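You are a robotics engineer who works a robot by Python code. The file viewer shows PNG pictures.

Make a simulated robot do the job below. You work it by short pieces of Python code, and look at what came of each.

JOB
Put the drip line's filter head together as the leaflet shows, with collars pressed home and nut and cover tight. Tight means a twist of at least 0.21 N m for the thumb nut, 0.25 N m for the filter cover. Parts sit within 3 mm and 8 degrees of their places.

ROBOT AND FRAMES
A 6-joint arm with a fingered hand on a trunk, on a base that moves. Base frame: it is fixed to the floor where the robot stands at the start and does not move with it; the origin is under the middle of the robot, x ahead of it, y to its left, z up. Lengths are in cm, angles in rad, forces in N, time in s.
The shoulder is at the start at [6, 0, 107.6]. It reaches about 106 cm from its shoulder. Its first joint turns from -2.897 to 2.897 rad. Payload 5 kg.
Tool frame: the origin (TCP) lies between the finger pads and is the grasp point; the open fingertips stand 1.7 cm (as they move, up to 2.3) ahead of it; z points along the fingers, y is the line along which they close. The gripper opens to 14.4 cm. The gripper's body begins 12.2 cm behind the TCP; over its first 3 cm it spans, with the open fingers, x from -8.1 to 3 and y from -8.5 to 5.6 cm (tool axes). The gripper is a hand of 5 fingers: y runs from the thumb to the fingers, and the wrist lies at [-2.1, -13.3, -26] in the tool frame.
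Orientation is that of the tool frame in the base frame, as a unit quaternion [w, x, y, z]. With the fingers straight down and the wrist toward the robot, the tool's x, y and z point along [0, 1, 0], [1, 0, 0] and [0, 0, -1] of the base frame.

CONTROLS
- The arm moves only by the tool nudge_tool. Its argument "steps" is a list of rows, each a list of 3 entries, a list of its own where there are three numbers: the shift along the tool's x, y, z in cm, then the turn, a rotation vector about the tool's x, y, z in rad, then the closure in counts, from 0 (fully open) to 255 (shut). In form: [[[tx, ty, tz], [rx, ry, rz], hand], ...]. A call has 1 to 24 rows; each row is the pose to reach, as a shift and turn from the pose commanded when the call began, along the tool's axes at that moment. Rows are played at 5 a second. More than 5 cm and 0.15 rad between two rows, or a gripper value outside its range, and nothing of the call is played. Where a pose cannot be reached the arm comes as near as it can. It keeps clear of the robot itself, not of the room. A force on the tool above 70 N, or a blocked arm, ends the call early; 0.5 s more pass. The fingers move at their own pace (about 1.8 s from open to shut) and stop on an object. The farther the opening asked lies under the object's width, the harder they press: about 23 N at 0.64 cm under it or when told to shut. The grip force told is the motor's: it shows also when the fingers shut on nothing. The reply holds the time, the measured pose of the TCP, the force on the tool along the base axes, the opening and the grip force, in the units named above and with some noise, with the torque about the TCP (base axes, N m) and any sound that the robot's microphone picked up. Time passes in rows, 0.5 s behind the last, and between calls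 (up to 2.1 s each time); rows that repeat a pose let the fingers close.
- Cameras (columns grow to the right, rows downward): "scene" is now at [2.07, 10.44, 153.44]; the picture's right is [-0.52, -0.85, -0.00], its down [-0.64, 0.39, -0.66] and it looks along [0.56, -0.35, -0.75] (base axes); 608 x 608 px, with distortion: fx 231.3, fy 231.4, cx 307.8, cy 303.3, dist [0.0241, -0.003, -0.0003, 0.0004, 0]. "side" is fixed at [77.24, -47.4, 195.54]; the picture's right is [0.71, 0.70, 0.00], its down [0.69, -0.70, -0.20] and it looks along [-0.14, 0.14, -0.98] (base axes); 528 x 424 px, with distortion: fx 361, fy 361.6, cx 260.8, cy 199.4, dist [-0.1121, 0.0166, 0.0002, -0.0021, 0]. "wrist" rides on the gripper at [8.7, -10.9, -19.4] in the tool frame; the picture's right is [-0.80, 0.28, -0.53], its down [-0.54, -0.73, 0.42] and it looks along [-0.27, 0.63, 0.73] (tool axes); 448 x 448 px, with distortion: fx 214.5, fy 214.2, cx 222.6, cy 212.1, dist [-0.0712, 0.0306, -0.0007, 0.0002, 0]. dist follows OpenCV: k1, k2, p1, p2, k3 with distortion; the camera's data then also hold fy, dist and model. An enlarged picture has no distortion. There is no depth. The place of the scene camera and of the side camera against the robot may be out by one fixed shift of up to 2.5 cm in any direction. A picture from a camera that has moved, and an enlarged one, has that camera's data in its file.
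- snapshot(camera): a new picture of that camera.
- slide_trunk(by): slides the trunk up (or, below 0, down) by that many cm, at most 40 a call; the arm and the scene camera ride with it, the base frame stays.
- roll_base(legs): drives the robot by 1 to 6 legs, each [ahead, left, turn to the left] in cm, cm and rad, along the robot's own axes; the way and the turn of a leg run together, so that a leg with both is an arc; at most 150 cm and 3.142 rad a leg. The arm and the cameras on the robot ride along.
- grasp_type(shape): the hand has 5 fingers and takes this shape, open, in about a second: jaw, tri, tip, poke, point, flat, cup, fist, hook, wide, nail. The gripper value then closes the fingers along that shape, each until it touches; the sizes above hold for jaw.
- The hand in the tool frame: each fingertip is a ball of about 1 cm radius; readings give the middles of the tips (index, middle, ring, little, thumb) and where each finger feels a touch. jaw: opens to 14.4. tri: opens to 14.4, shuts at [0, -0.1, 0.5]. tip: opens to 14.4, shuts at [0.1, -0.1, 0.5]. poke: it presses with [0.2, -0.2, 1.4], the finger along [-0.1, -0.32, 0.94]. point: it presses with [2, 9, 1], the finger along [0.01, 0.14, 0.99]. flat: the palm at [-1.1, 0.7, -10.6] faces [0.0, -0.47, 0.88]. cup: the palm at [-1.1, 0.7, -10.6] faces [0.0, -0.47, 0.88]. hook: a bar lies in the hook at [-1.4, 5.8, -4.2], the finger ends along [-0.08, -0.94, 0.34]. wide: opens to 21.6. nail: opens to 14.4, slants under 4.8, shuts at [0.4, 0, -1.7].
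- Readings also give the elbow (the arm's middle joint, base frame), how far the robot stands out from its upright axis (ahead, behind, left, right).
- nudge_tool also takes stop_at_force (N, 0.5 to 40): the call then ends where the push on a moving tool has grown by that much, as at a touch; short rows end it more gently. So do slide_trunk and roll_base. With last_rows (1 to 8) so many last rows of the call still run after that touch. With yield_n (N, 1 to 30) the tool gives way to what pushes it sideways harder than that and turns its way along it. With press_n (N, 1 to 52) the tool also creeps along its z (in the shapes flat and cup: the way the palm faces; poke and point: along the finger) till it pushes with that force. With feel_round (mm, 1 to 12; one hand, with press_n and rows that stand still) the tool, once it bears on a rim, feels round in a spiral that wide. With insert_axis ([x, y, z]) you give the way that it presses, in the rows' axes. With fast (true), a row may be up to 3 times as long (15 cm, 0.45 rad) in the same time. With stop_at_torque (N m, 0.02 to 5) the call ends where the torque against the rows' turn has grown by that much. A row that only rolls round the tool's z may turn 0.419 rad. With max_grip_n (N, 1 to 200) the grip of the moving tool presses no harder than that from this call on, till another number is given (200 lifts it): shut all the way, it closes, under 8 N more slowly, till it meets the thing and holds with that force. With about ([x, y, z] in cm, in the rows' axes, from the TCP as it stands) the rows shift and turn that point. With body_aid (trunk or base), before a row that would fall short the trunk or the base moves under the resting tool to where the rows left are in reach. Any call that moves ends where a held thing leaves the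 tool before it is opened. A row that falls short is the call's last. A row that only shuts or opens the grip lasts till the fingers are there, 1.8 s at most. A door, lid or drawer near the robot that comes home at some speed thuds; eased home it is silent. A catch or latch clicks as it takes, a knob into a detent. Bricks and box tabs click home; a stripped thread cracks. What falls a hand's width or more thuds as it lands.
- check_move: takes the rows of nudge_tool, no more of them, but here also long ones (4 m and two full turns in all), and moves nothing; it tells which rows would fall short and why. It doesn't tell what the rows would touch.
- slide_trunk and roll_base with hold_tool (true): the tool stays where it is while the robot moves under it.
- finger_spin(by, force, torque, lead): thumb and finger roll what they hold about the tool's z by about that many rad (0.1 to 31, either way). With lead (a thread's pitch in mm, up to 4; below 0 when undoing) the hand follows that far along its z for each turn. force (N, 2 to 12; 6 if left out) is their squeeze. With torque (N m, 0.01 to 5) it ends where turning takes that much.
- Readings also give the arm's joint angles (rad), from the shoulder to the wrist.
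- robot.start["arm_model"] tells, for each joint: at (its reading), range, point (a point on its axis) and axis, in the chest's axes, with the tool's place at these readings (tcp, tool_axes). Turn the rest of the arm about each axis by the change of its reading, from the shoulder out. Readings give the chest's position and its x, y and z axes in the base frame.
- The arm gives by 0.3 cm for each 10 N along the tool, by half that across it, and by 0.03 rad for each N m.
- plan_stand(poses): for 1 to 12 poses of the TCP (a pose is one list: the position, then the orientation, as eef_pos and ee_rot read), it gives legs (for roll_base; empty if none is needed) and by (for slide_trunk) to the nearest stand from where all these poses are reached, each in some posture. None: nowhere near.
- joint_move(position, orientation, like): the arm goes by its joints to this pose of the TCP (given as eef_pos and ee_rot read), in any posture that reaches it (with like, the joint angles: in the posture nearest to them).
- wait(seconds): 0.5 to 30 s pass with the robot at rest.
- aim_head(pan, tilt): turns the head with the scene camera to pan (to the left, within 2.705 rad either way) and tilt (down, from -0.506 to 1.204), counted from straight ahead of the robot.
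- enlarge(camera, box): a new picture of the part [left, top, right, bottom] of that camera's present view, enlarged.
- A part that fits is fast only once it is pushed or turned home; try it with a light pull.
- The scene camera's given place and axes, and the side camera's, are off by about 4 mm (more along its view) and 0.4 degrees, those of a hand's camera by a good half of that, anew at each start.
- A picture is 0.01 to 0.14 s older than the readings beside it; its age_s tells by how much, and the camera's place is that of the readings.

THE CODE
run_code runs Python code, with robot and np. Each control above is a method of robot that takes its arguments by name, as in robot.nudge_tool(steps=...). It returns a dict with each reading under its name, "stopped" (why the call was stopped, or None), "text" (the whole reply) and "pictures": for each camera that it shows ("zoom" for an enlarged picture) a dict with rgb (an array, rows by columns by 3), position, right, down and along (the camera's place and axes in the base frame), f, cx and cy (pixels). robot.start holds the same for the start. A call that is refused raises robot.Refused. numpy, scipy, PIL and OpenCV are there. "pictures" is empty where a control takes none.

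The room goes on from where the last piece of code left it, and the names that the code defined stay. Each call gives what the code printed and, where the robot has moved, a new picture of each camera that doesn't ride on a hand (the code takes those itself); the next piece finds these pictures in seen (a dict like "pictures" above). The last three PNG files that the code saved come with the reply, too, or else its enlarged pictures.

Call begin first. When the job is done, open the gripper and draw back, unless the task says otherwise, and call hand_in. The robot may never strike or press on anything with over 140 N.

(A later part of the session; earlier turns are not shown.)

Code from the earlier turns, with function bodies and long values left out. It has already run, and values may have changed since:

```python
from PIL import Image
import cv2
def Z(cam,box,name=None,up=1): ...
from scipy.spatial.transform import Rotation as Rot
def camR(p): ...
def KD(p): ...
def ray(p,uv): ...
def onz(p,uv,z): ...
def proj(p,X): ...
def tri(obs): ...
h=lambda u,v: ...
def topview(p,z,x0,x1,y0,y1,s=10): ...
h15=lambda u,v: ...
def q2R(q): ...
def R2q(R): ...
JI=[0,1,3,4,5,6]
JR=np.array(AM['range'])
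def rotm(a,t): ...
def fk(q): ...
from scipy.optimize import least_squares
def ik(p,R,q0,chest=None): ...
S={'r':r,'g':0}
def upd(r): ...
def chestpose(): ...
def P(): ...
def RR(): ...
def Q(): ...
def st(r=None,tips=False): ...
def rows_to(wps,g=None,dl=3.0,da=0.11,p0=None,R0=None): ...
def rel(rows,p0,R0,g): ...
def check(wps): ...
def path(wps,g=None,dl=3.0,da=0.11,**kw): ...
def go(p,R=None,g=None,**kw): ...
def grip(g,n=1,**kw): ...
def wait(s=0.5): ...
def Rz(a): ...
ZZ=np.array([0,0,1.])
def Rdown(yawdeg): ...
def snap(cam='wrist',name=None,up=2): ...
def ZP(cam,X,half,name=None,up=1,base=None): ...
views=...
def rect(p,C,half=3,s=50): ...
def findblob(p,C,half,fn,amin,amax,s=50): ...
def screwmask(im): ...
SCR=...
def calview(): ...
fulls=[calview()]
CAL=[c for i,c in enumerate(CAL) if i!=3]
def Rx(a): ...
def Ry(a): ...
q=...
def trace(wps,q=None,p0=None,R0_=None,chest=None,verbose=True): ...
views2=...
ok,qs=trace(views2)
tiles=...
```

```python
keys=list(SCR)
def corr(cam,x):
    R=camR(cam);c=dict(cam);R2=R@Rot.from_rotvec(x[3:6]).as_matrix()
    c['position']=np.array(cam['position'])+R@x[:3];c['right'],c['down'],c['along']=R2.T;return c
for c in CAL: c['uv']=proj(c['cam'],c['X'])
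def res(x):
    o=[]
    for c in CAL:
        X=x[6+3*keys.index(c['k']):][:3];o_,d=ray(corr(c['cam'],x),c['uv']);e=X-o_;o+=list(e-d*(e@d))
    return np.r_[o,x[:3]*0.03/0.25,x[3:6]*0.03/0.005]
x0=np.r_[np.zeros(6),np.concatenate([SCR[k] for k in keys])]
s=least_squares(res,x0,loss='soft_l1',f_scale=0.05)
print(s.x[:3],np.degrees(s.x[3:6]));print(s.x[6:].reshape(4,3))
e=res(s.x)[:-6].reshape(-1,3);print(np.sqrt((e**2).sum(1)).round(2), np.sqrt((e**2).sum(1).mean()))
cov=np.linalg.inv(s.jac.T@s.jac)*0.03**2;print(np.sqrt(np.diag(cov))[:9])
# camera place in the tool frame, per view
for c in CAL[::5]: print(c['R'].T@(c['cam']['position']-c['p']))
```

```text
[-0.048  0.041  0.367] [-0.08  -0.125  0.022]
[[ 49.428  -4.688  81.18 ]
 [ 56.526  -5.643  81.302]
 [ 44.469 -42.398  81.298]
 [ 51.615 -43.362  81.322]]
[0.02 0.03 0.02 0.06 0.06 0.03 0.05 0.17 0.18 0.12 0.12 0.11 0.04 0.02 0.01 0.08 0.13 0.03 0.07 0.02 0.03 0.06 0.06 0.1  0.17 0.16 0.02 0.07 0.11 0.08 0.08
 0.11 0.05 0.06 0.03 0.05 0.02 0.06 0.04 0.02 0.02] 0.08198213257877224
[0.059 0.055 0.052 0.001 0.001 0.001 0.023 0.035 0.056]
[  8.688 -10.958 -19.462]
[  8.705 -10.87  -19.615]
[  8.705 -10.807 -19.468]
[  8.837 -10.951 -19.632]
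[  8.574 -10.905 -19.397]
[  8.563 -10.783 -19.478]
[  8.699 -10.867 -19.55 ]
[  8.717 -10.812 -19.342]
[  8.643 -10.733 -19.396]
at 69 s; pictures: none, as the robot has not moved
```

```python
T_=np.array([c['R'].T@(c['cam']['position']-c['p']) for c in CAL]);Rs=Rot.from_matrix([c['R'].T@camR(c['cam']) for c in CAL]);Rm=Rs.mean()
print(T_.mean(0),T_.std(0));print(np.unique(np.degrees((Rs*Rm.inv()).as_rotvec()).round(2),axis=0))
def camfrom(c,al):
    cam=dict(c['cam']);R2=c['R']@Rm.as_matrix();R1=camR(cam)
    R=R1@Rot.from_rotvec(al*Rot.from_matrix(R1.T@R2).as_rotvec()).as_matrix()
    cam['position']=(1-al)*cam['position']+al*(c['p']+c['R']@T_.mean(0));cam['right'],cam['down'],cam['along']=R.T;return cam
for al in (0,0.5,1):
    cams=[camfrom(c,al) for c in CAL]
    def res2(x):
        o=[]
        for c,cam in zip(CAL,cams):
            X=x[6+3*keys.index(c['k']):][:3];o_,d=ray(corr(cam,x),c['uv']);e=X-o_;o+=list(e-d*(e@d))
        return np.r_[o,x[:3]*0.03/0.25,x[3:6]*0.03/0.005]
    s2_=least_squares(res2,x0);e=res2(s2_.x)[:-6].reshape(-1,3)
    print(al,np.sqrt((e**2).sum(1).mean()),s2_.x[:3],np.degrees(s2_.x[3:6]),s2_.x[6:])
```

```text
[  8.657 -10.858 -19.451] [0.095 0.065 0.099]
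[[-0.12 -0.04  0.01]
 [-0.12  0.05 -0.  ]
 [-0.05  0.06  0.02]
 [-0.04 -0.1   0.02]
 [-0.02  0.02  0.  ]
 [-0.01  0.08 -0.05]
 [ 0.   -0.19  0.04]
 [ 0.   -0.1  -0.05]
 [ 0.01  0.05  0.07]
 [ 0.01  0.23 -0.02]
 [ 0.02  0.01 -0.02]
 [ 0.06 -0.01  0.06]
 [ 0.13 -0.16  0.03]
 [ 0.17  0.07 -0.05]]
0 0.08108386616870994 [-0.081  0.053  0.395] [-0.067 -0.101  0.025] [ 49.444  -4.699  81.162  56.547  -5.64   81.248  44.476 -42.381  81.311  51.605 -43.332  81.359]
0.5 0.052327275921647966 [-0.063  0.022  0.369] [-0.159 -0.127  0.072] [ 49.403  -4.71   81.22   56.509  -5.665  81.282  44.394 -42.366  81.324  51.53  -43.317  81.374]
1 0.06249153080255357 [-0.049 -0.012  0.345] [-0.254 -0.149  0.118] [ 49.363  -4.722  81.279  56.471  -5.689  81.316  44.311 -42.35   81.339  51.454 -43.301  81.392]
at 69 s; pictures: none, as the robot has not moved
```

```python
HE_t=T_.mean(0);HE_R=Rm.as_matrix();AL=0.65
cams=[camfrom(c,AL) for c in CAL];s2_=least_squares(res2,x0);HX=s2_.x[:6];print(HX,s2_.x[6:])
SCR={k:s2_.x[6+3*i:9+3*i] for i,k in enumerate(keys)}
SHIFT=np.array([0.45,0.6,-1.45])
def fix(p,cam,al=None):
    if cam=='wrist':
        c=dict(cam=p,p=P(),R=RR());o=corr(camfrom(c,AL if al is None else al),HX)
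        t=corr(camfrom(c,1),HX);Rt=RR().T@camR(t)
        tc=dict(p);tc['position']=RR().T@(t['position']-P());tc['right'],tc['down'],tc['along']=Rt.T
        o['tool']=tc;o['P']=P();o['R']=RR();return o
    o=dict(p);o['position']=p['position']+SHIFT;return o
def save(p,name,up=1):
    a=p['rgb'] if isinstance(p,dict) else p
    Image.fromarray(a).resize((int(a.shape[1]*up),int(a.shape[0]*up)),Image.LANCZOS).save(name)
def look(cam='wrist'): return fix(robot.snapshot(camera=cam)['pictures'][cam],cam)
def zoom(cam,X,rad,base=None):
    # rad: half size in cm round the point X
    b=base if base is not None else look(cam)
    X=np.array(X,float);d=(X-b['position'])@b['along'];half=max(rad*b['f']/d,12)
    return fix(ZP(cam,X,half,base=b),cam)
def edgepts(p,C,r,band=0.15,pol=0,angs=None,chan=None,axes=None):
    angs=np.radians(np.arange(0,360,5)) if angs is None else np.radians(angs)
    e1,e2=(np.array([1.,0,0]),np.array([0,1.,0])) if axes is None else axes
    rs=np.linspace(r-band,r+band,41);img=cv2.GaussianBlur(p['rgb'].astype(np.float32),(0,0),0.8)
    g=img.mean(2) if chan is None else chan(img)
    D=np.cos(angs)[:,None]*e1+np.sin(angs)[:,None]*e2
    X=np.array(C)+rs[None,:,None]*D[:,None,:]
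    uv=proj(p,X.reshape(-1,3)).reshape(len(angs),len(rs),2).astype(np.float32)
    v=cv2.remap(g.astype(np.float32),uv[...,0],uv[...,1],cv2.INTER_LINEAR)
    from scipy.ndimage import gaussian_filter1d
    dv=gaussian_filter1d(v,1.5,axis=1,order=1,mode='nearest');dv=np.abs(dv) if pol==0 else dv*pol
    i=dv.argmax(1);w=dv.max(1);ok=(i>1)&(i<39)&(w>0.25*np.percentile(w,75))
    return uv[np.arange(len(angs)),i][ok]
def onz_many(p,uv,z):
    K,D=KD(p);n=cv2.undistortPoints(np.array(uv,float).reshape(-1,1,2),K,D)[:,0];d=np.c_[n,np.ones(len(n))]@camR(p).T
    return p['position']+d*((z-p['position'][2])/d[:,2])[:,None]
def fitcirc(ps,C,r,band=0.15,pol=0,fitz=False,fitr=True,iters=3,angs=None,chan=None):
    C=np.array(C,float)
    for it in range(iters):
        E=[edgepts(p,C,r,band if it<iters-1 else min(band,0.1),pol,angs(p) if callable(angs) else angs,chan) for p in ps]
        def f(x):
            z=x[2] if fitz else C[2];rr=x[3] if fitr else r
            return np.concatenate([np.linalg.norm(onz_many(p,e,z)[:,:2]-x[:2],axis=1)-rr for p,e in zip(ps,E)])
        s=least_squares(f,np.r_[C,r],loss='cauchy',f_scale=0.02);C=np.array([s.x[0],s.x[1],s.x[2] if fitz else C[2]]);r=s.x[3] if fitr else r
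    return C,r,float(np.median(np.abs(f(s.x))))
def draw(p,circles=(),pts=(),up=2,lines=()):
    im=cv2.resize(p['rgb'],None,fx=up,fy=up,interpolation=cv2.INTER_CUBIC);a=np.linspace(0,2*np.pi,48,endpoint=False)
    T=lambda X:(proj(p,X).reshape(-1,2)+.5)*up-.5
    for C,r in circles:
        for u in T(np.array(C)+r*np.c_[np.cos(a),np.sin(a),0*a]): cv2.circle(im,(int(round(u[0])),int(round(u[1]))),1,(0,255,255),-1)
    for X in pts:
        u=T(X)[0];cv2.drawMarker(im,(int(round(u[0])),int(round(u[1]))),(255,0,255),cv2.MARKER_CROSS,10,1)
    for A,B in lines:
        u=T([A,B]);cv2.line(im,tuple(int(round(x)) for x in u[0]),tuple(int(round(x)) for x in u[1]),(255,255,0),1)
    return im
SO0=[np.array([50.84,-19.17,87.45])+SHIFT+(np.array([48.28,-39.75,87.45])-np.array([50.84,-19.17,87.45]))*i/4 for i in range(5)]
SP0=np.array([51.75,-11.71,95.73])+SHIFT
VS=[]
vs=[((54,-22,101),Rdown(15)),((56,-36,96),Rdown(45)),((50,-46,96),Rdown(-15))]
ok,_=trace(vs)
for p,R in vs:
    go(p,R);wait(0.5);b=look()
    VS.append(dict(full=b,so=[zoom('wrist',X,2,b) for X in SO0],sp=zoom('wrist',SP0-[0,0,5],6,b)))
save(np.vstack([np.hstack([cv2.resize(draw(v['so'][i],[(SO0[i],0.7)],up=1),(300,300)) for i in range(5)]) for v in VS]),'a.png')
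save(np.hstack([draw(v['sp'],pts=[SP0],up=1.5) for v in VS]),'b.png')
```

```text
[-0.059  0.012  0.362 -0.003 -0.002  0.001] [ 49.391  -4.714  81.238  56.498  -5.672  81.292  44.369 -42.361  81.328  51.507 -43.312  81.379]
trace: err 0.00 step 0.18 minJ6 0.76 margins [1.89 1.44 0.59 2.35 1.32 0.69] end [ 0.97  0.38  0.    1.72  0.51  0.76 -1.39]
at 76 s; pictures: scene, side, a.png
```

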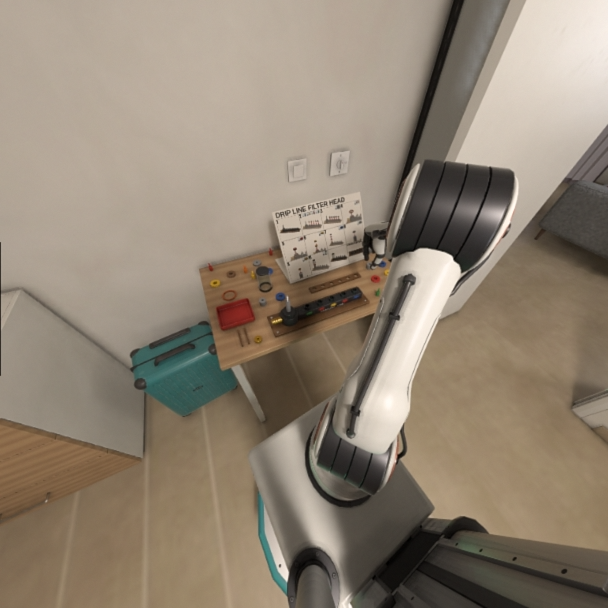

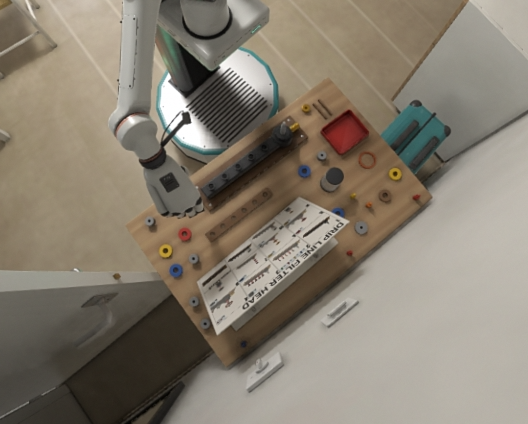

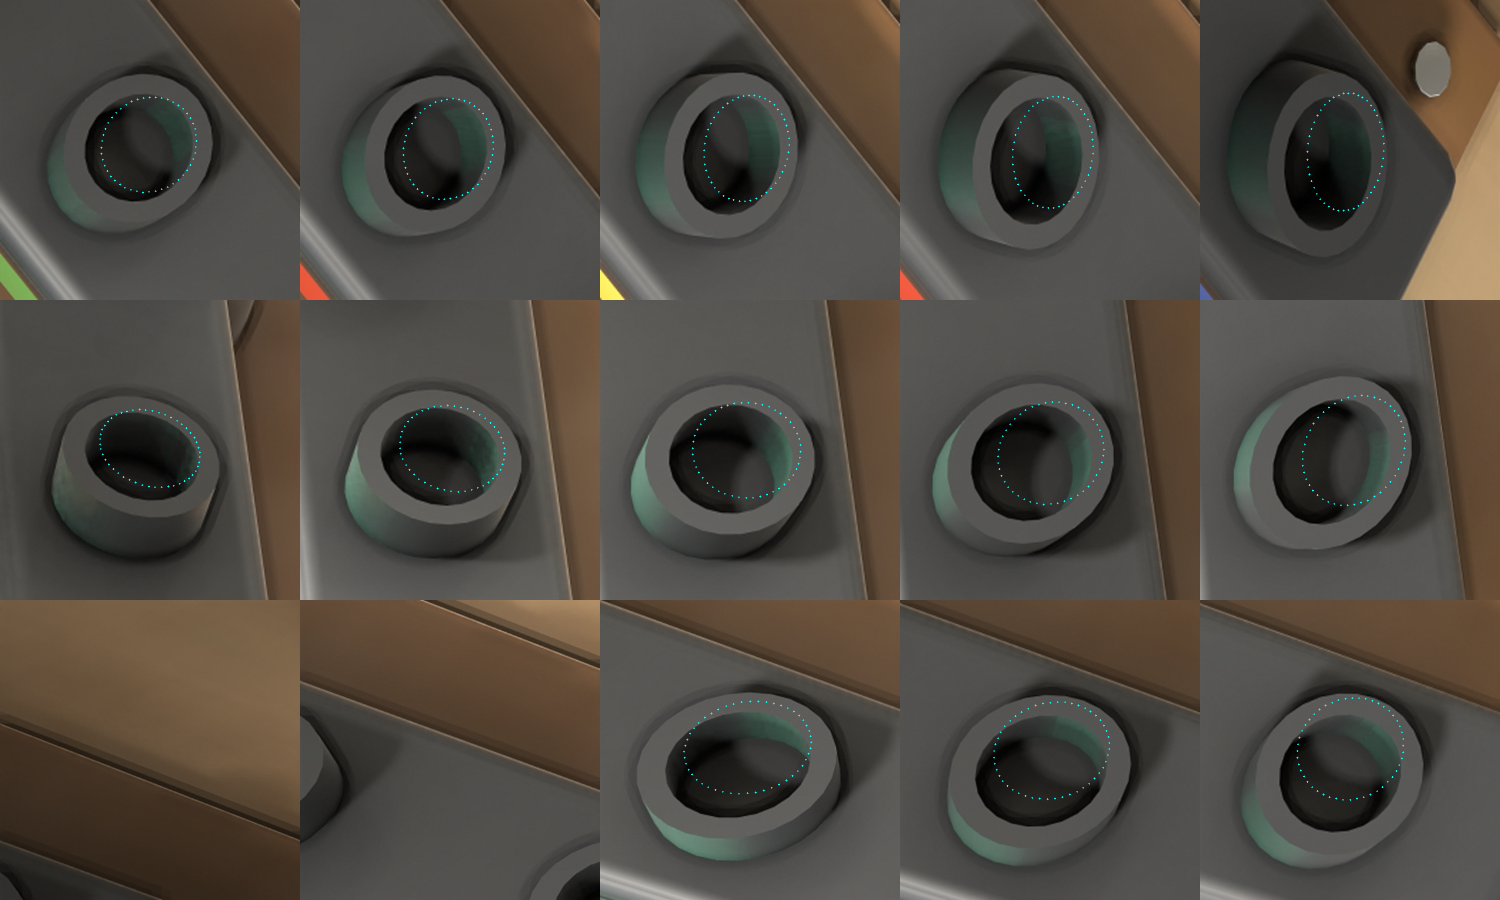

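```python
SO=[]
for i in range(5):
    ps=[v['so'][i] for v in (VS if i>1 else VS[:2])]
    C,r,e=fitcirc(ps,SO0[i]+[-0.25,0.05,0],0.75,band=0.25,pol=1,fitz=True,iters=4)
    print(i,C,round(r,3),round(e,3),[fitcirc([p],C,r,pol=1)[0][:2] for p in ps]);SO.append(C)
save(np.vstack([np.hstack([cv2.resize(draw(v['so'][i],[(SO[i],0.76),(SO[i],1.07),(SO[i]-[0,0,1],1.07)],up=1),(300,300)) for i in range(5)]) for v in VS]),'a.png')
save(np.hstack([draw(v['sp'],pts=[SP0],up=1.5) for v in VS[:2]]),'b.png')
```

```text
0 [ 51.245 -18.508  85.688] 0.794 0.003 [array([ 51.249, -18.508]), array([ 51.241, -18.508])]
1 [ 50.564 -23.668  85.667] 0.795 0.005 [array([ 50.572, -23.669]), array([ 50.558, -23.667])]
2 [ 49.877 -28.833  85.658] 0.797 0.008 [array([ 49.889, -28.835]), array([ 49.871, -28.837]), array([ 49.833, -28.794])]
3 [ 49.19  -34.002  85.652] 0.798 0.01 [array([ 49.206, -34.004]), array([ 49.181, -34.004]), array([ 49.15 , -33.975])]
4 [ 48.505 -39.184  85.634] 0.8 0.011 [array([ 48.525, -39.185]), array([ 48.496, -39.184]), array([ 48.464, -39.168])]
at 76 s; pictures: a.png, b.png
```

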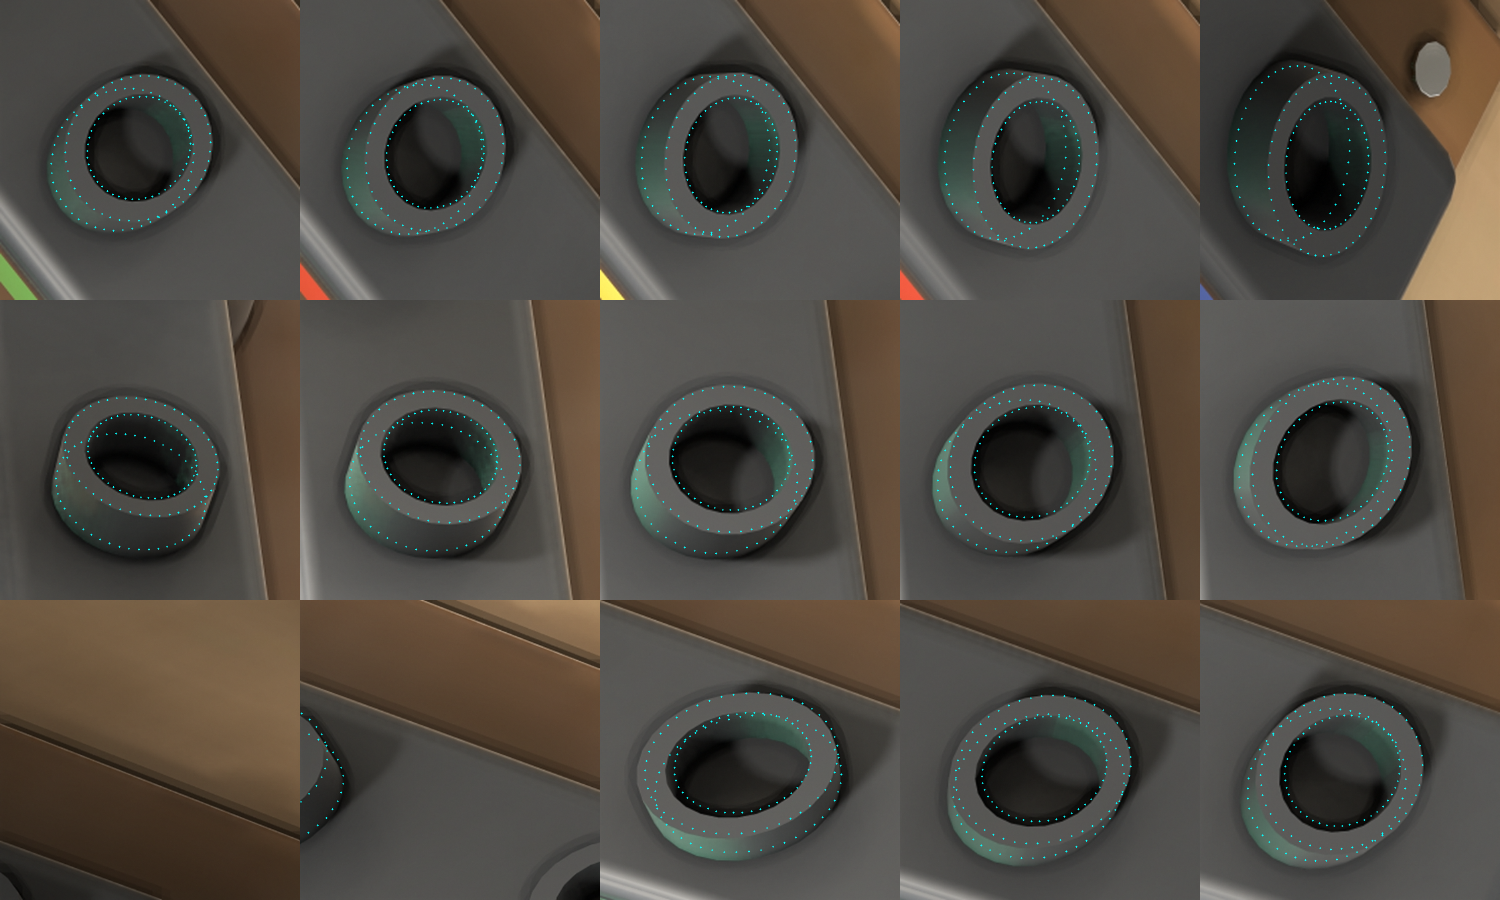

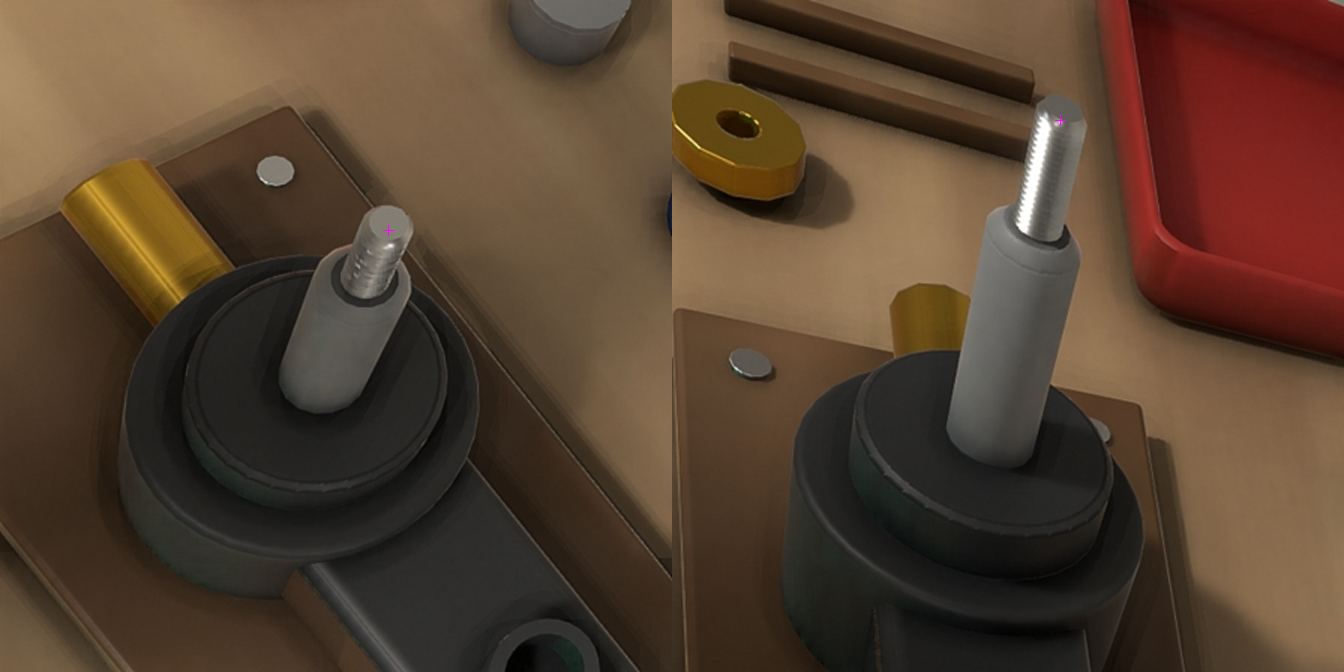

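```python
g15=lambda u,v:((u+.5)/1.5-.5,(v+.5)/1.5-.5)
print('spindle top',tri([(VS[0]['sp'],g15(391,227)),(VS[1]['sp'],g15(1062-672,113))]))
print('shoulder',tri([(VS[0]['sp'],g15(368,279)),(VS[1]['sp'],g15(1039-672,230))]))
ps=[VS[0]['sp'],VS[1]['sp']]
SP=np.array([52.2,-11.1,0])
GR=np.array([44.41,-50.18,83.3])+SHIFT;C2=np.array([41.49,-60.96,83.8])+SHIFT
GV=[]
for p,R in [((46,-56,95),Rdown(10)),((52,-54,94),Rdown(55))]:
    ok,_=trace([(p,R)])
    if not ok: break
    go(p,R);wait(.5);b=look();GV.append(dict(full=b,g=zoom('wrist',GR,3,b),c=zoom('wrist',C2-[0,0,1],3,b)))
save(np.vstack([np.hstack([draw(v[k],pts=[X],up=1.4) for v in GV]) for k,X in (('g',GR),('c',C2))]),'a.png')
```

```text
spindle top (array([ 52.204, -11.132,  94.439]), [0.009, 0.009])
shoulder (array([ 52.262, -11.102,  91.941]), [0.006, 0.006])
trace: err 0.00 step 0.15 minJ6 0.76 margins [1.71 1.34 0.84 2.35 1.51 1.02] end [ 1.15  0.72  0.    1.2   0.32  1.35 -1.98]
trace: err 0.98 step 0.35 minJ6 1.36 margins [1.72 0.76 0.17 2.55 0.51 0.25] end [ 1.03  1.3   0.    0.21 -0.26  2.35 -2.75]
at 78 s; pictures: scene, side, a.png
```

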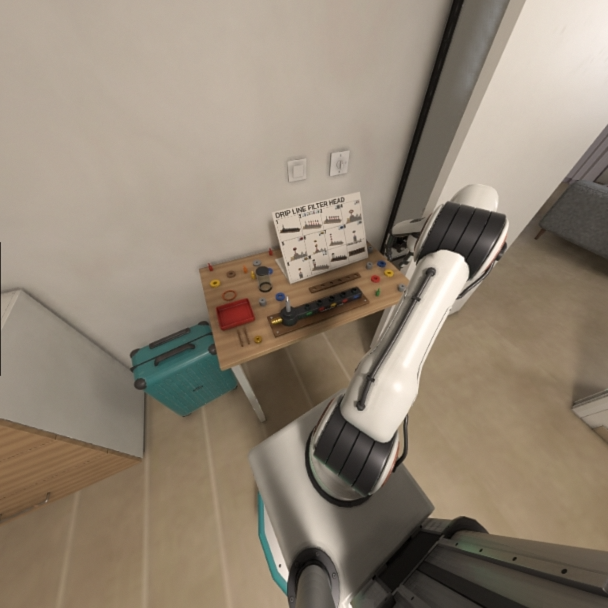

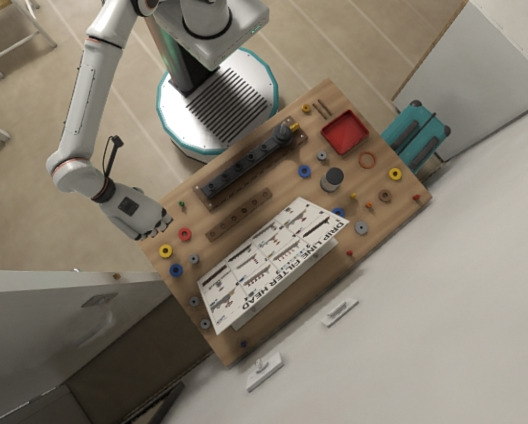

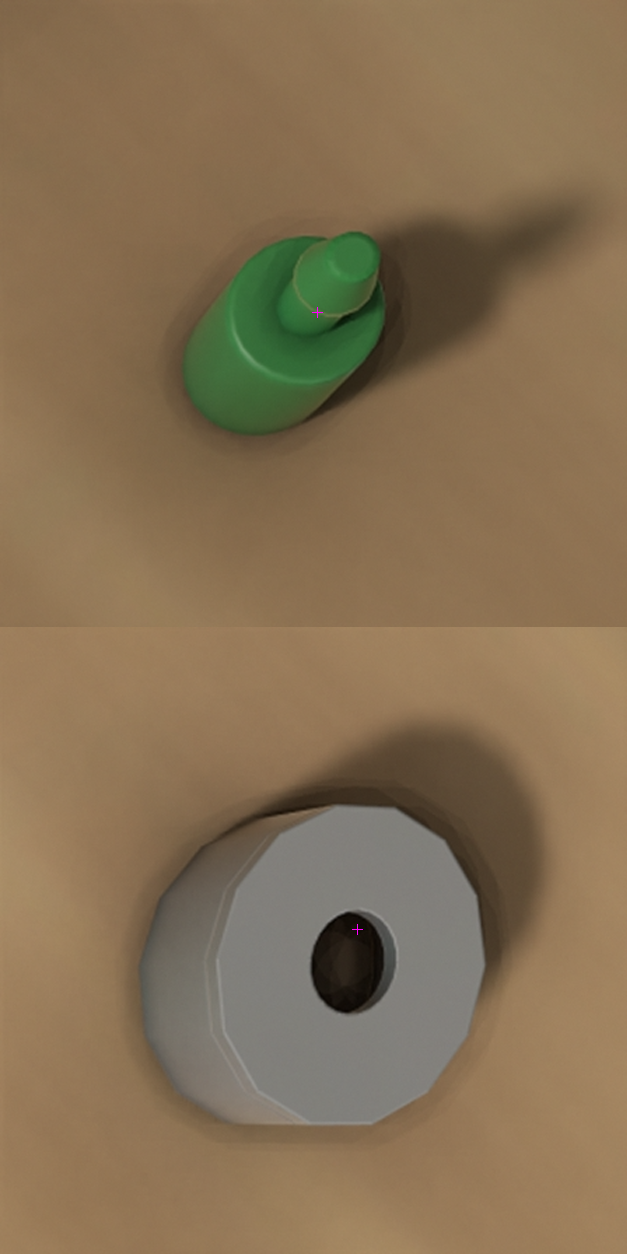

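```python
from scipy.spatial import ConvexHull
from scipy.ndimage import gaussian_filter1d
NA=48;ANG=np.linspace(0,2*np.pi,NA,endpoint=False)
def place(secs,C,ax,idx):
    # idx rows: section, end(0/1), angle index -> 3D
    ax=np.array(ax,float)/np.linalg.norm(ax);e1=np.array([1.,0,0])-ax*ax[0];e1/=np.linalg.norm(e1);e2=np.cross(ax,e1)
    A=np.array(secs,float);z=A[idx[:,0],2*idx[:,1]];r=A[idx[:,0],2*idx[:,1]+1];a=ANG[idx[:,2]]
    return np.array(C)+z[:,None]*ax+r[:,None]*(np.cos(a)[:,None]*e1+np.sin(a)[:,None]*e2)
def contour(p,secs,C,ax,step=4):
    hulls=[];out=[]
    for i in range(len(secs)):
        idx=np.array([(i,e,k) for e in (0,1) for k in range(NA)]);uv=proj(p,place(secs,C,ax,idx));H=ConvexHull(uv);hulls.append((idx,uv,H))
    for i,(idx,uv,H) in enumerate(hulls):
        v=H.vertices;acc=0
        for a,b in zip(v,np.roll(v,-1)):
            d=uv[b]-uv[a];L=np.linalg.norm(d)
            if L<1e-6: continue
            n=np.array([d[1],-d[0]])/L
            while acc<L:
                t=acc/L;x=uv[a]+d*t;acc+=step
                if all((np.max(H2.equations[:,:2]@x+H2.equations[:,2])>1.5) for j,(_,_,H2) in enumerate(hulls) if j!=i): out.append((idx[a],idx[b],t,n,x))
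            acc-=L
    return [np.array([o[k] for o in out]) for k in range(5)]
def chroma(img): 
    s=img.sum(-1,keepdims=True)+30;return (img+10)/s
def search(p,uv,n,w,col,tol):
    img=cv2.GaussianBlur(p['rgb'].astype(np.float32),(0,0),0.8);ts=np.arange(-w-4,w+4.01,0.5)
    X=(uv[:,None,:]+ts[None,:,None]*n[:,None,:]).astype(np.float32)
    v=cv2.remap(img,X[...,0],X[...,1],cv2.INTER_LINEAR,borderMode=cv2.BORDER_REPLICATE)
    g=np.linalg.norm(gaussian_filter1d(v,1.5,axis=1,order=1,mode='nearest'),axis=2)
    if col is not None:
        sim=np.exp(-0.5*(np.linalg.norm(chroma(v)-chroma(np.array(col,float)),axis=2)/tol)**2)
        g=g*np.clip(np.roll(sim,6,axis=1)-np.roll(sim,-6,axis=1),0,1)
    g[:,:8]=0;g[:,-8:]=0;i=g.argmax(1);m=g.max(1)
    H,W=p['rgb'].shape[:2];ins=(uv[:,0]>3)&(uv[:,1]>3)&(uv[:,0]<W-3)&(uv[:,1]<H-3)
    return uv+ts[i][:,None]*n,(m>0.25*np.percentile(m,70))&ins&(m>0.3)
def fitmodel(ps,fn,x,col,tol=0.12,ws=(25,15,8,4,3),prior=None,masks=None):
    x=np.array(x,float)
    for w in ws:
        D=[]
        for j,p in enumerate(ps):
            ia,ib,t,n,uv=contour(p,*fn(x));e,ok=search(p,uv,n,w,col,tol)
            if masks is not None and masks[j] is not None: ok&=masks[j](uv)
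            D.append((p,ia[ok],ib[ok],t[ok],n[ok],e[ok]))
        def f(y):
            m=fn(y);o=[]
            for p,ia,ib,t,n,e in D:
                uv=proj(p,place(*m,ia))*(1-t[:,None])+proj(p,place(*m,ib))*t[:,None];o.append(((uv-e)*n).sum(1))
            if prior is not None: o.append(prior(y))
            return np.concatenate(o)
        s=least_squares(f,x,loss='cauchy',f_scale=max(w/5,0.7),x_scale=0.1);x=s.x
    rr=f(x);return x,(round(float(np.median(np.abs(rr))),2),[len(d[3]) for d in D],round(float((np.abs(rr)<1.5).mean()),2))
def drawm(p,m,up=1.5,col=(0,255,255)):
    im=cv2.resize(p['rgb'],None,fx=up,fy=up,interpolation=cv2.INTER_CUBIC)
    for u in contour(p,*m,step=5)[4]: cv2.circle(im,(int(round((u[0]+.5)*up-.5)),int(round((u[1]+.5)*up-.5))),1,col,-1)
    return im
def colat(p,X):
    u=proj(p,X).round().astype(int);return p['rgb'][u[1]-2:u[1]+3,u[0]-2:u[0]+3].reshape(-1,3).mean(0)
wp=[((50,-42,98),Rdown(-10)),((52,-36,96),Rdown(-35))]
ok,_=trace(wp)
if ok:
    path(wp);wait(.5);b=look();GV.append(dict(full=b,g=zoom('wrist',GR-[0,0,1],3,b),c=zoom('wrist',C2-[0,0,1],3,b)))
TZ=80.05
def dfn(x): return [(0,x[3],x[4],x[3]),(x[4],x[5],x[6],x[5]),(x[6],x[7],x[8],x[9])],x[:3],ZZ
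ps=[v['g'] for v in GV]
xg,e=fitmodel(ps,dfn,[GR[0],GR[1],TZ,.75,2.6,.3,3.8,.38,4.6,.25],colat(ps[0],GR-[0,0,.5]));print(xg,e)
def cfn(x): return [(0,x[3],x[4],x[3])],x[:3],ZZ
pc=[v['c'] for v in GV]
xc,e=fitmodel(pc,cfn,[C2[0],C2[1],TZ,1.5,2.4],(128,128,128),0.05);print(xc,e)
save(np.vstack([np.hstack([drawm(p,dfn(xg),1.4) for p in ps]),np.hstack([drawm(p,cfn(xc),1.4) for p in pc])]),'a.png')
```

```text
trace: err 0.00 step 0.31 minJ6 0.39 margins [1.72 1.33 0.54 2.37 1.51 1.03] end [ 0.73  0.15  0.    2.03  0.12  0.39 -0.39]
Traceback (most recent call last):
  File "code21", line 67, in <module>
    xg,e=fitmodel(ps,dfn,[GR[0],GR[1],TZ,.75,2.6,.3,3.8,.38,4.6,.25],colat(ps[0],GR-[0,0,.5]));print(xg,e)
         ~~~~~~~~^^^^^^^^^^^^^^^^^^^^^^^^^^^^^^^^^^^^^^^^^^^^^^^^^^^^^^^^^^^^^^^^^^^^^^^^^^^^^
  File "code21", line 43, in fitmodel
    ia,ib,t,n,uv=contour(p,*fn(x));e,ok=search(p,uv,n,w,col,tol)
                                        ~~~~~~^^^^^^^^^^^^^^^^^^
  File "code21", line 30, in search
    v=cv2.remap(img,X[...,0],X[...,1],cv2.INTER_LINEAR,borderMode=cv2.BORDER_REPLICATE)
cv2.error: OpenCV(4.12.0) /io/opencv/modules/imgproc/src/imgwarp.cpp:1713: error: (-215:Assertion failed) dst.cols < SHRT_MAX && dst.rows < SHRT_MAX && src.cols < SHRT_MAX && src.rows < SHRT_MAX in function 'remap'
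at 81 s; pictures: scene, side, 191_zoom.png, 192_zoom.png
```

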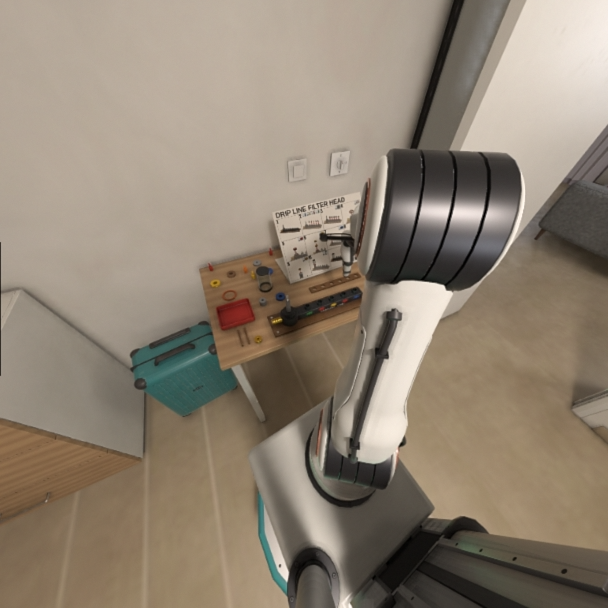

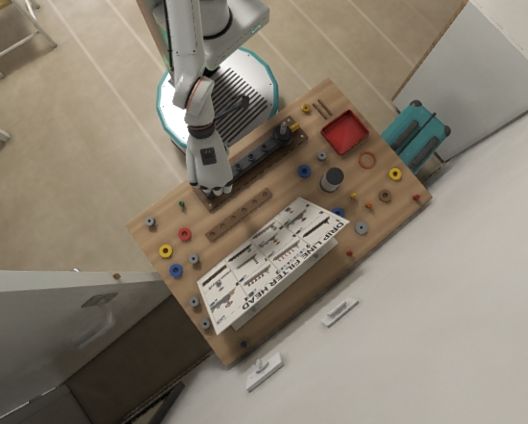

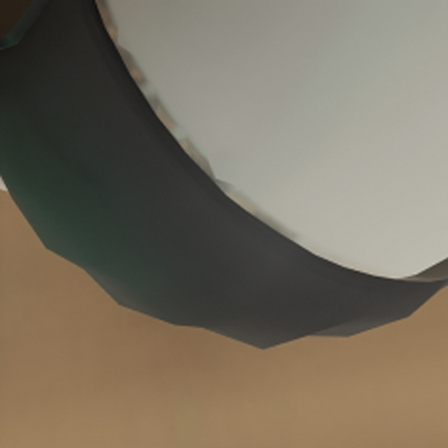

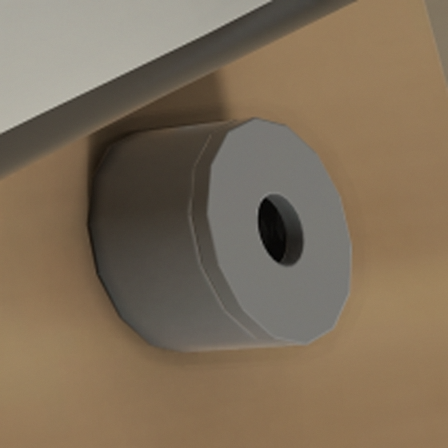

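```python
go((54,-35,96),Rdown(5));wait(.5);b=look();GV.append(dict(full=b,g=zoom('wrist',GR-[0,0,1],3,b),c=zoom('wrist',C2-[0,0,1],3,b)))
ps=[GV[0]['g'],GV[2]['g']]
def cfn(x): return [(0,x[3],x[4],x[3])],x[:3],ZZ
pc=[v['c'] for v in GV]
x0g=[GR[0]-.1,GR[1]+.05,TZ,.75,2.6,.3,3.8,.38,4.6,.25]
xg,e=fitmodel(ps,dfn,x0g,colat(ps[0],GR-[0,0,.5]),prior=lambda y:(y-x0g)*5);print(xg,e)
x0c=[C2[0]-.2,C2[1],TZ,1.5,2.4]
xc,e=fitmodel(pc,cfn,x0c,(110,110,110),0.05,prior=lambda y:(y-x0c)*5);print(xc,e)
save(np.vstack([np.hstack([drawm(p,dfn(xg),1.4) for p in ps]),np.hstack([drawm(p,cfn(xc),1.4) for p in pc[1:]])]),'a.png')
```

```text
[ 44.626 -49.48   80.105   0.742   2.128   0.352   3.782   0.285   4.079   0.239] (0.47, [87, 128], 0.72)
[ 41.685 -60.541  79.914   1.398   2.321] (1.08, [152, 159, 141], 0.56)
at 84 s; pictures: scene, side, a.png
```

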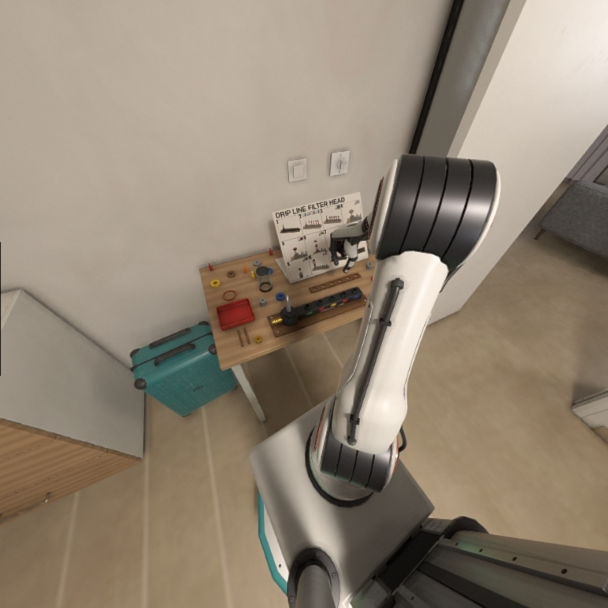

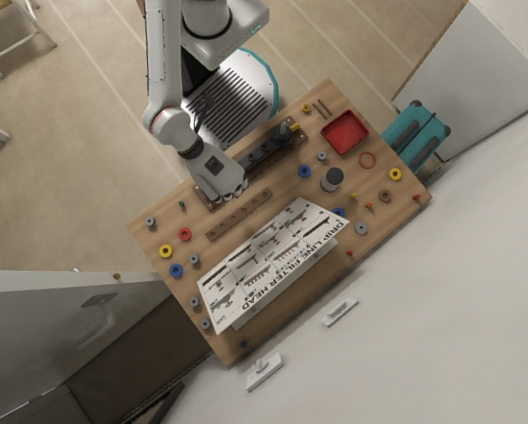

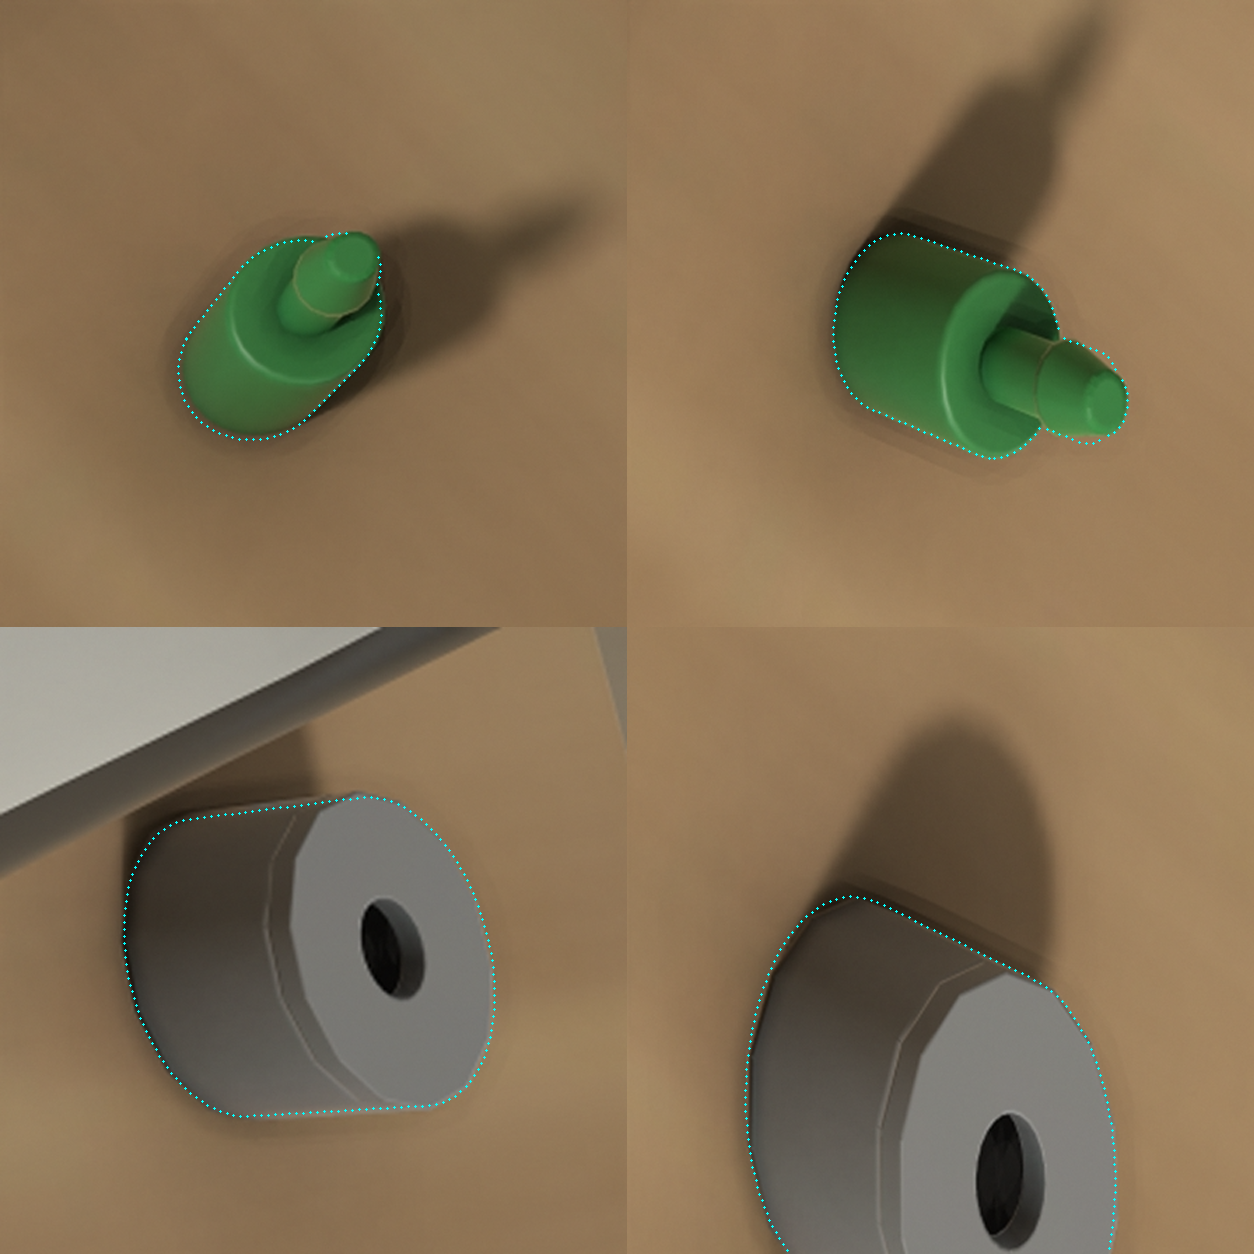

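```python
TZ=80.02
DS=[(0.05,.745,2.2,.745),(2.2,.29,3.3,.29),(3.3,.36,4.15,.22)]
def rigid(p):
    # same picture, with the camera placed by the tool reading alone
    o=dict(p);t=p['tool'];o['position']=p['P']+p['R']@t['position'];o['right'],o['down'],o['along']=(p['R']@camR(t)).T;return o
def loc(secs,C0,col=None,rad=3,tol=0.12,ws=(25,15,8,4,3),name='a.png',hc=None,fitz=False):
    C0=np.array(C0,float);hc=np.mean([secs[0][0],secs[-1][2]]) if hc is None else hc
    p=rigid(zoom('wrist',C0+[0,0,hc],rad))
    if col is None: col=colat(p,C0+[0,0,secs[0][2]*0.8])
    fn=lambda x:(secs,np.array([x[0],x[1],x[2] if fitz else C0[2]]),ZZ)
    x,e=fitmodel([p],fn,C0[:3 if fitz else 2],col,tol,ws)
    C=fn(x)[1];S['lastp']=p
    im=drawm(p,fn(x),1.5)
    if name: save(im,name)
    S['im']=im;print('loc',C,e);return C
def tipsW(): return P()+np.array(S['r']['fingertips'])@RR().T
def settle(p,R=None,n=3,tol=0.025):
    for i in range(n):
        if np.linalg.norm(P()-p)<tol and (R is None or np.linalg.norm(Rot.from_matrix(RR().T@R).as_rotvec())<0.003): break
        go(p,R)
    return P()-p
G=np.array([44.63,-49.48,TZ]);Rg=Rdown(5);OFF=np.array([0.12,-0.14,0.5])
def tcp_for(C,R,h,off=OFF): return np.array(C)+[0,0,h]-R@off
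tg=tcp_for(G,Rg,1.7)
wp=[(tg+[0,0,13],Rg),(tg+[0,0,4.5],Rg)]
ok,_=trace(wp+[(tg,Rg)])
path(wp,g=195);wait(.5);st(tips=True)
G=loc(DS,G,name=None)
p=S['lastp'];im=S['im']
b=rigid(zoom('wrist',P()+RR()@[0,0,1.5],5))
im2=draw(b,pts=list(tipsW()[[0,4]]),up=1.5)
for X in tipsW()[[0,4]]:
    u=(proj(b,X)+.5)*1.5;cv2.circle(im2,(int(u[0]),int(u[1])),int(1.5*b['f']/((X-b['position'])@b['along'])),(255,255,0),1)
save(np.hstack([im,im2]),'a.png')
```

```text
trace: err 0.00 step 0.06 minJ6 0.89 margins [1.74 1.38 0.77 2.22 1.71 0.92] end [ 1.12  0.68  0.    1.61  0.64  0.95 -2.08]
t 86.4 p [44.89, -49.43, 86.74] q [0.001, 0.675, 0.738, -0.001] F [-0.18, 0.03, -0.11] T [0.01, -0.02, 0.01] w 3.37 gf 0.0 stop None
    tips [[0.02, 2.64, 0.57], [-1.2, -0.48, -6.68], [-3.47, -1.0, -7.88], [-5.15, -1.25, -8.81], [0.04, -2.87, 0.42]] J [1.115, 0.606, 0.0, 1.611, 0.572, 0.998, -2.016]
loc [ 44.785 -49.92   80.02 ] (0.56, [6], 0.83)
at 86 s; pictures: scene, side, a.png
```

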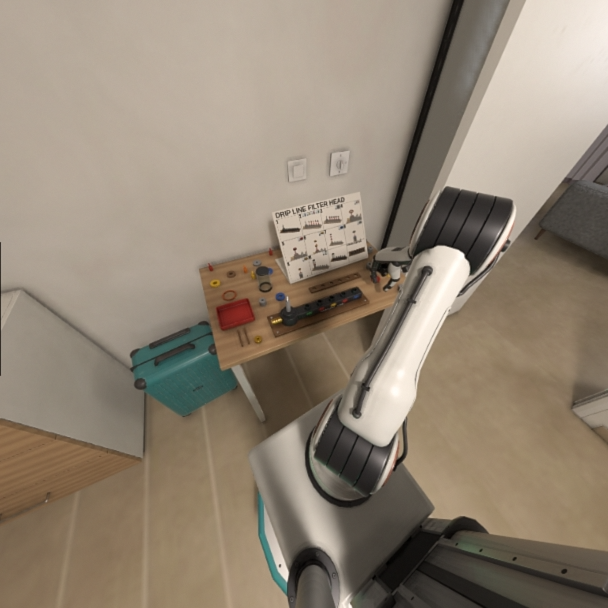

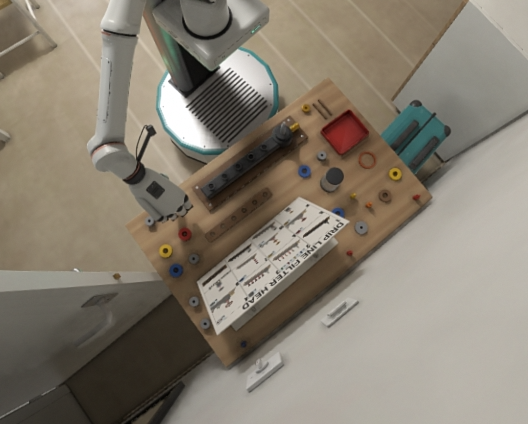

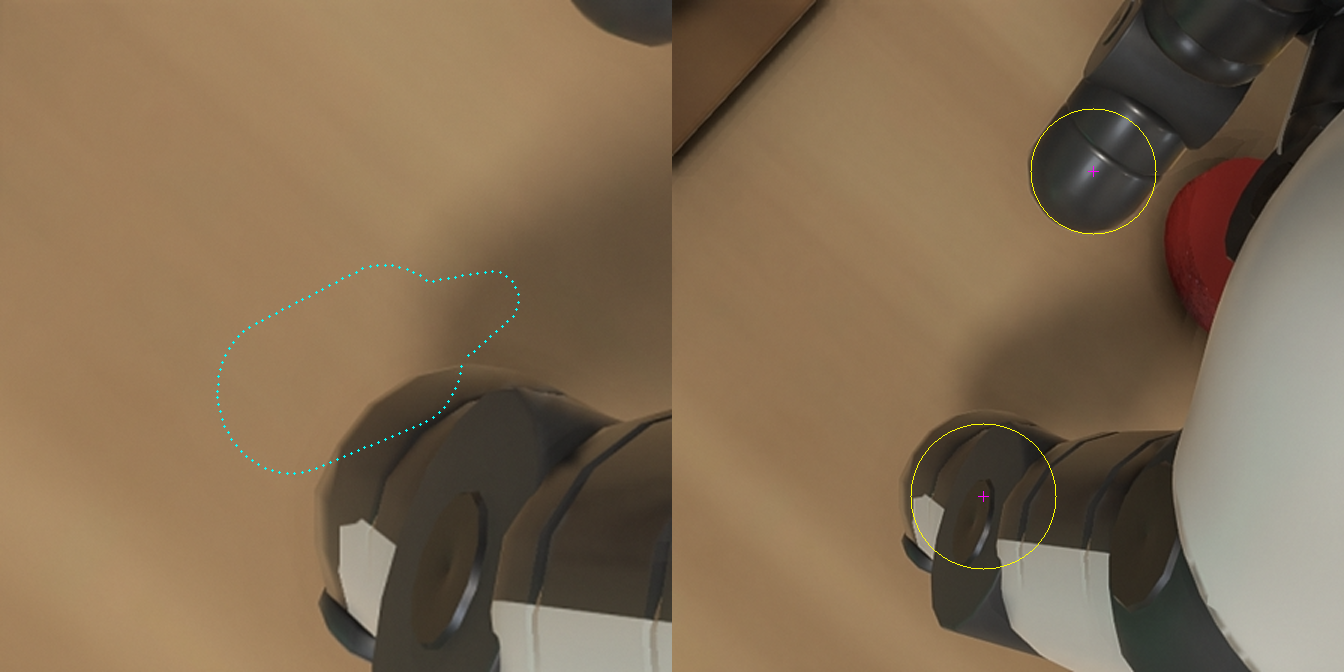

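```python
b=look();save(draw(b,pts=[[44.63,-49.48,80]],up=2),'a.png')
a=zoom('scene',[44.63,-49.48,82],14);save(draw(a,pts=[[44.63,-49.48,80]],up=1.5),'b.png')
a=zoom('side',[44.63,-49.48,82],14);save(draw(a,pts=[[44.63,-49.48,80]],up=2),'c.png')
print(S['r']['text'])
```

```text
time: 86.4
eef_pos: [44.89, -49.43, 86.74]
ee_rot: [0.001, 0.675, 0.738, -0.001]
ft_force: [0.4, -0.6, -0.2]
mean force: [-0.18, 0.03, -0.11]
ft_torque: [0.01, -0.02, 0.01]
gripper_width: 3.37
grasp_force: 0.0
shape: tip
fingertips: [[0.02, 2.64, 0.57], [-1.2, -0.48, -6.68], [-3.47, -1.0, -7.88], [-5.15, -1.25, -8.81], [0.04, -2.87, 0.42]]
joint angles: [1.115, 0.606, 0.0, 1.611, 0.572, 0.998, -2.016]
elbow: [16.29, -20.77, 134.36]
trunk travel left (down, up): [-48.5, 10.5]
robot x, y, heading: [0.16, 0.04, -0.003]
stands out: [51.1, 31.9, 31.9, 58.6]
chest position: [0.14, -0.14, 107.52]
chest axes: [[1.0, 0.0, -0.0005], [0.0, 1.0, 0.0012], [0.0005, -0.0012, 1.0]]
head pan, tilt: [-0.552, 0.85]
at 86 s; pictures: a.png, b.png, c.png
```

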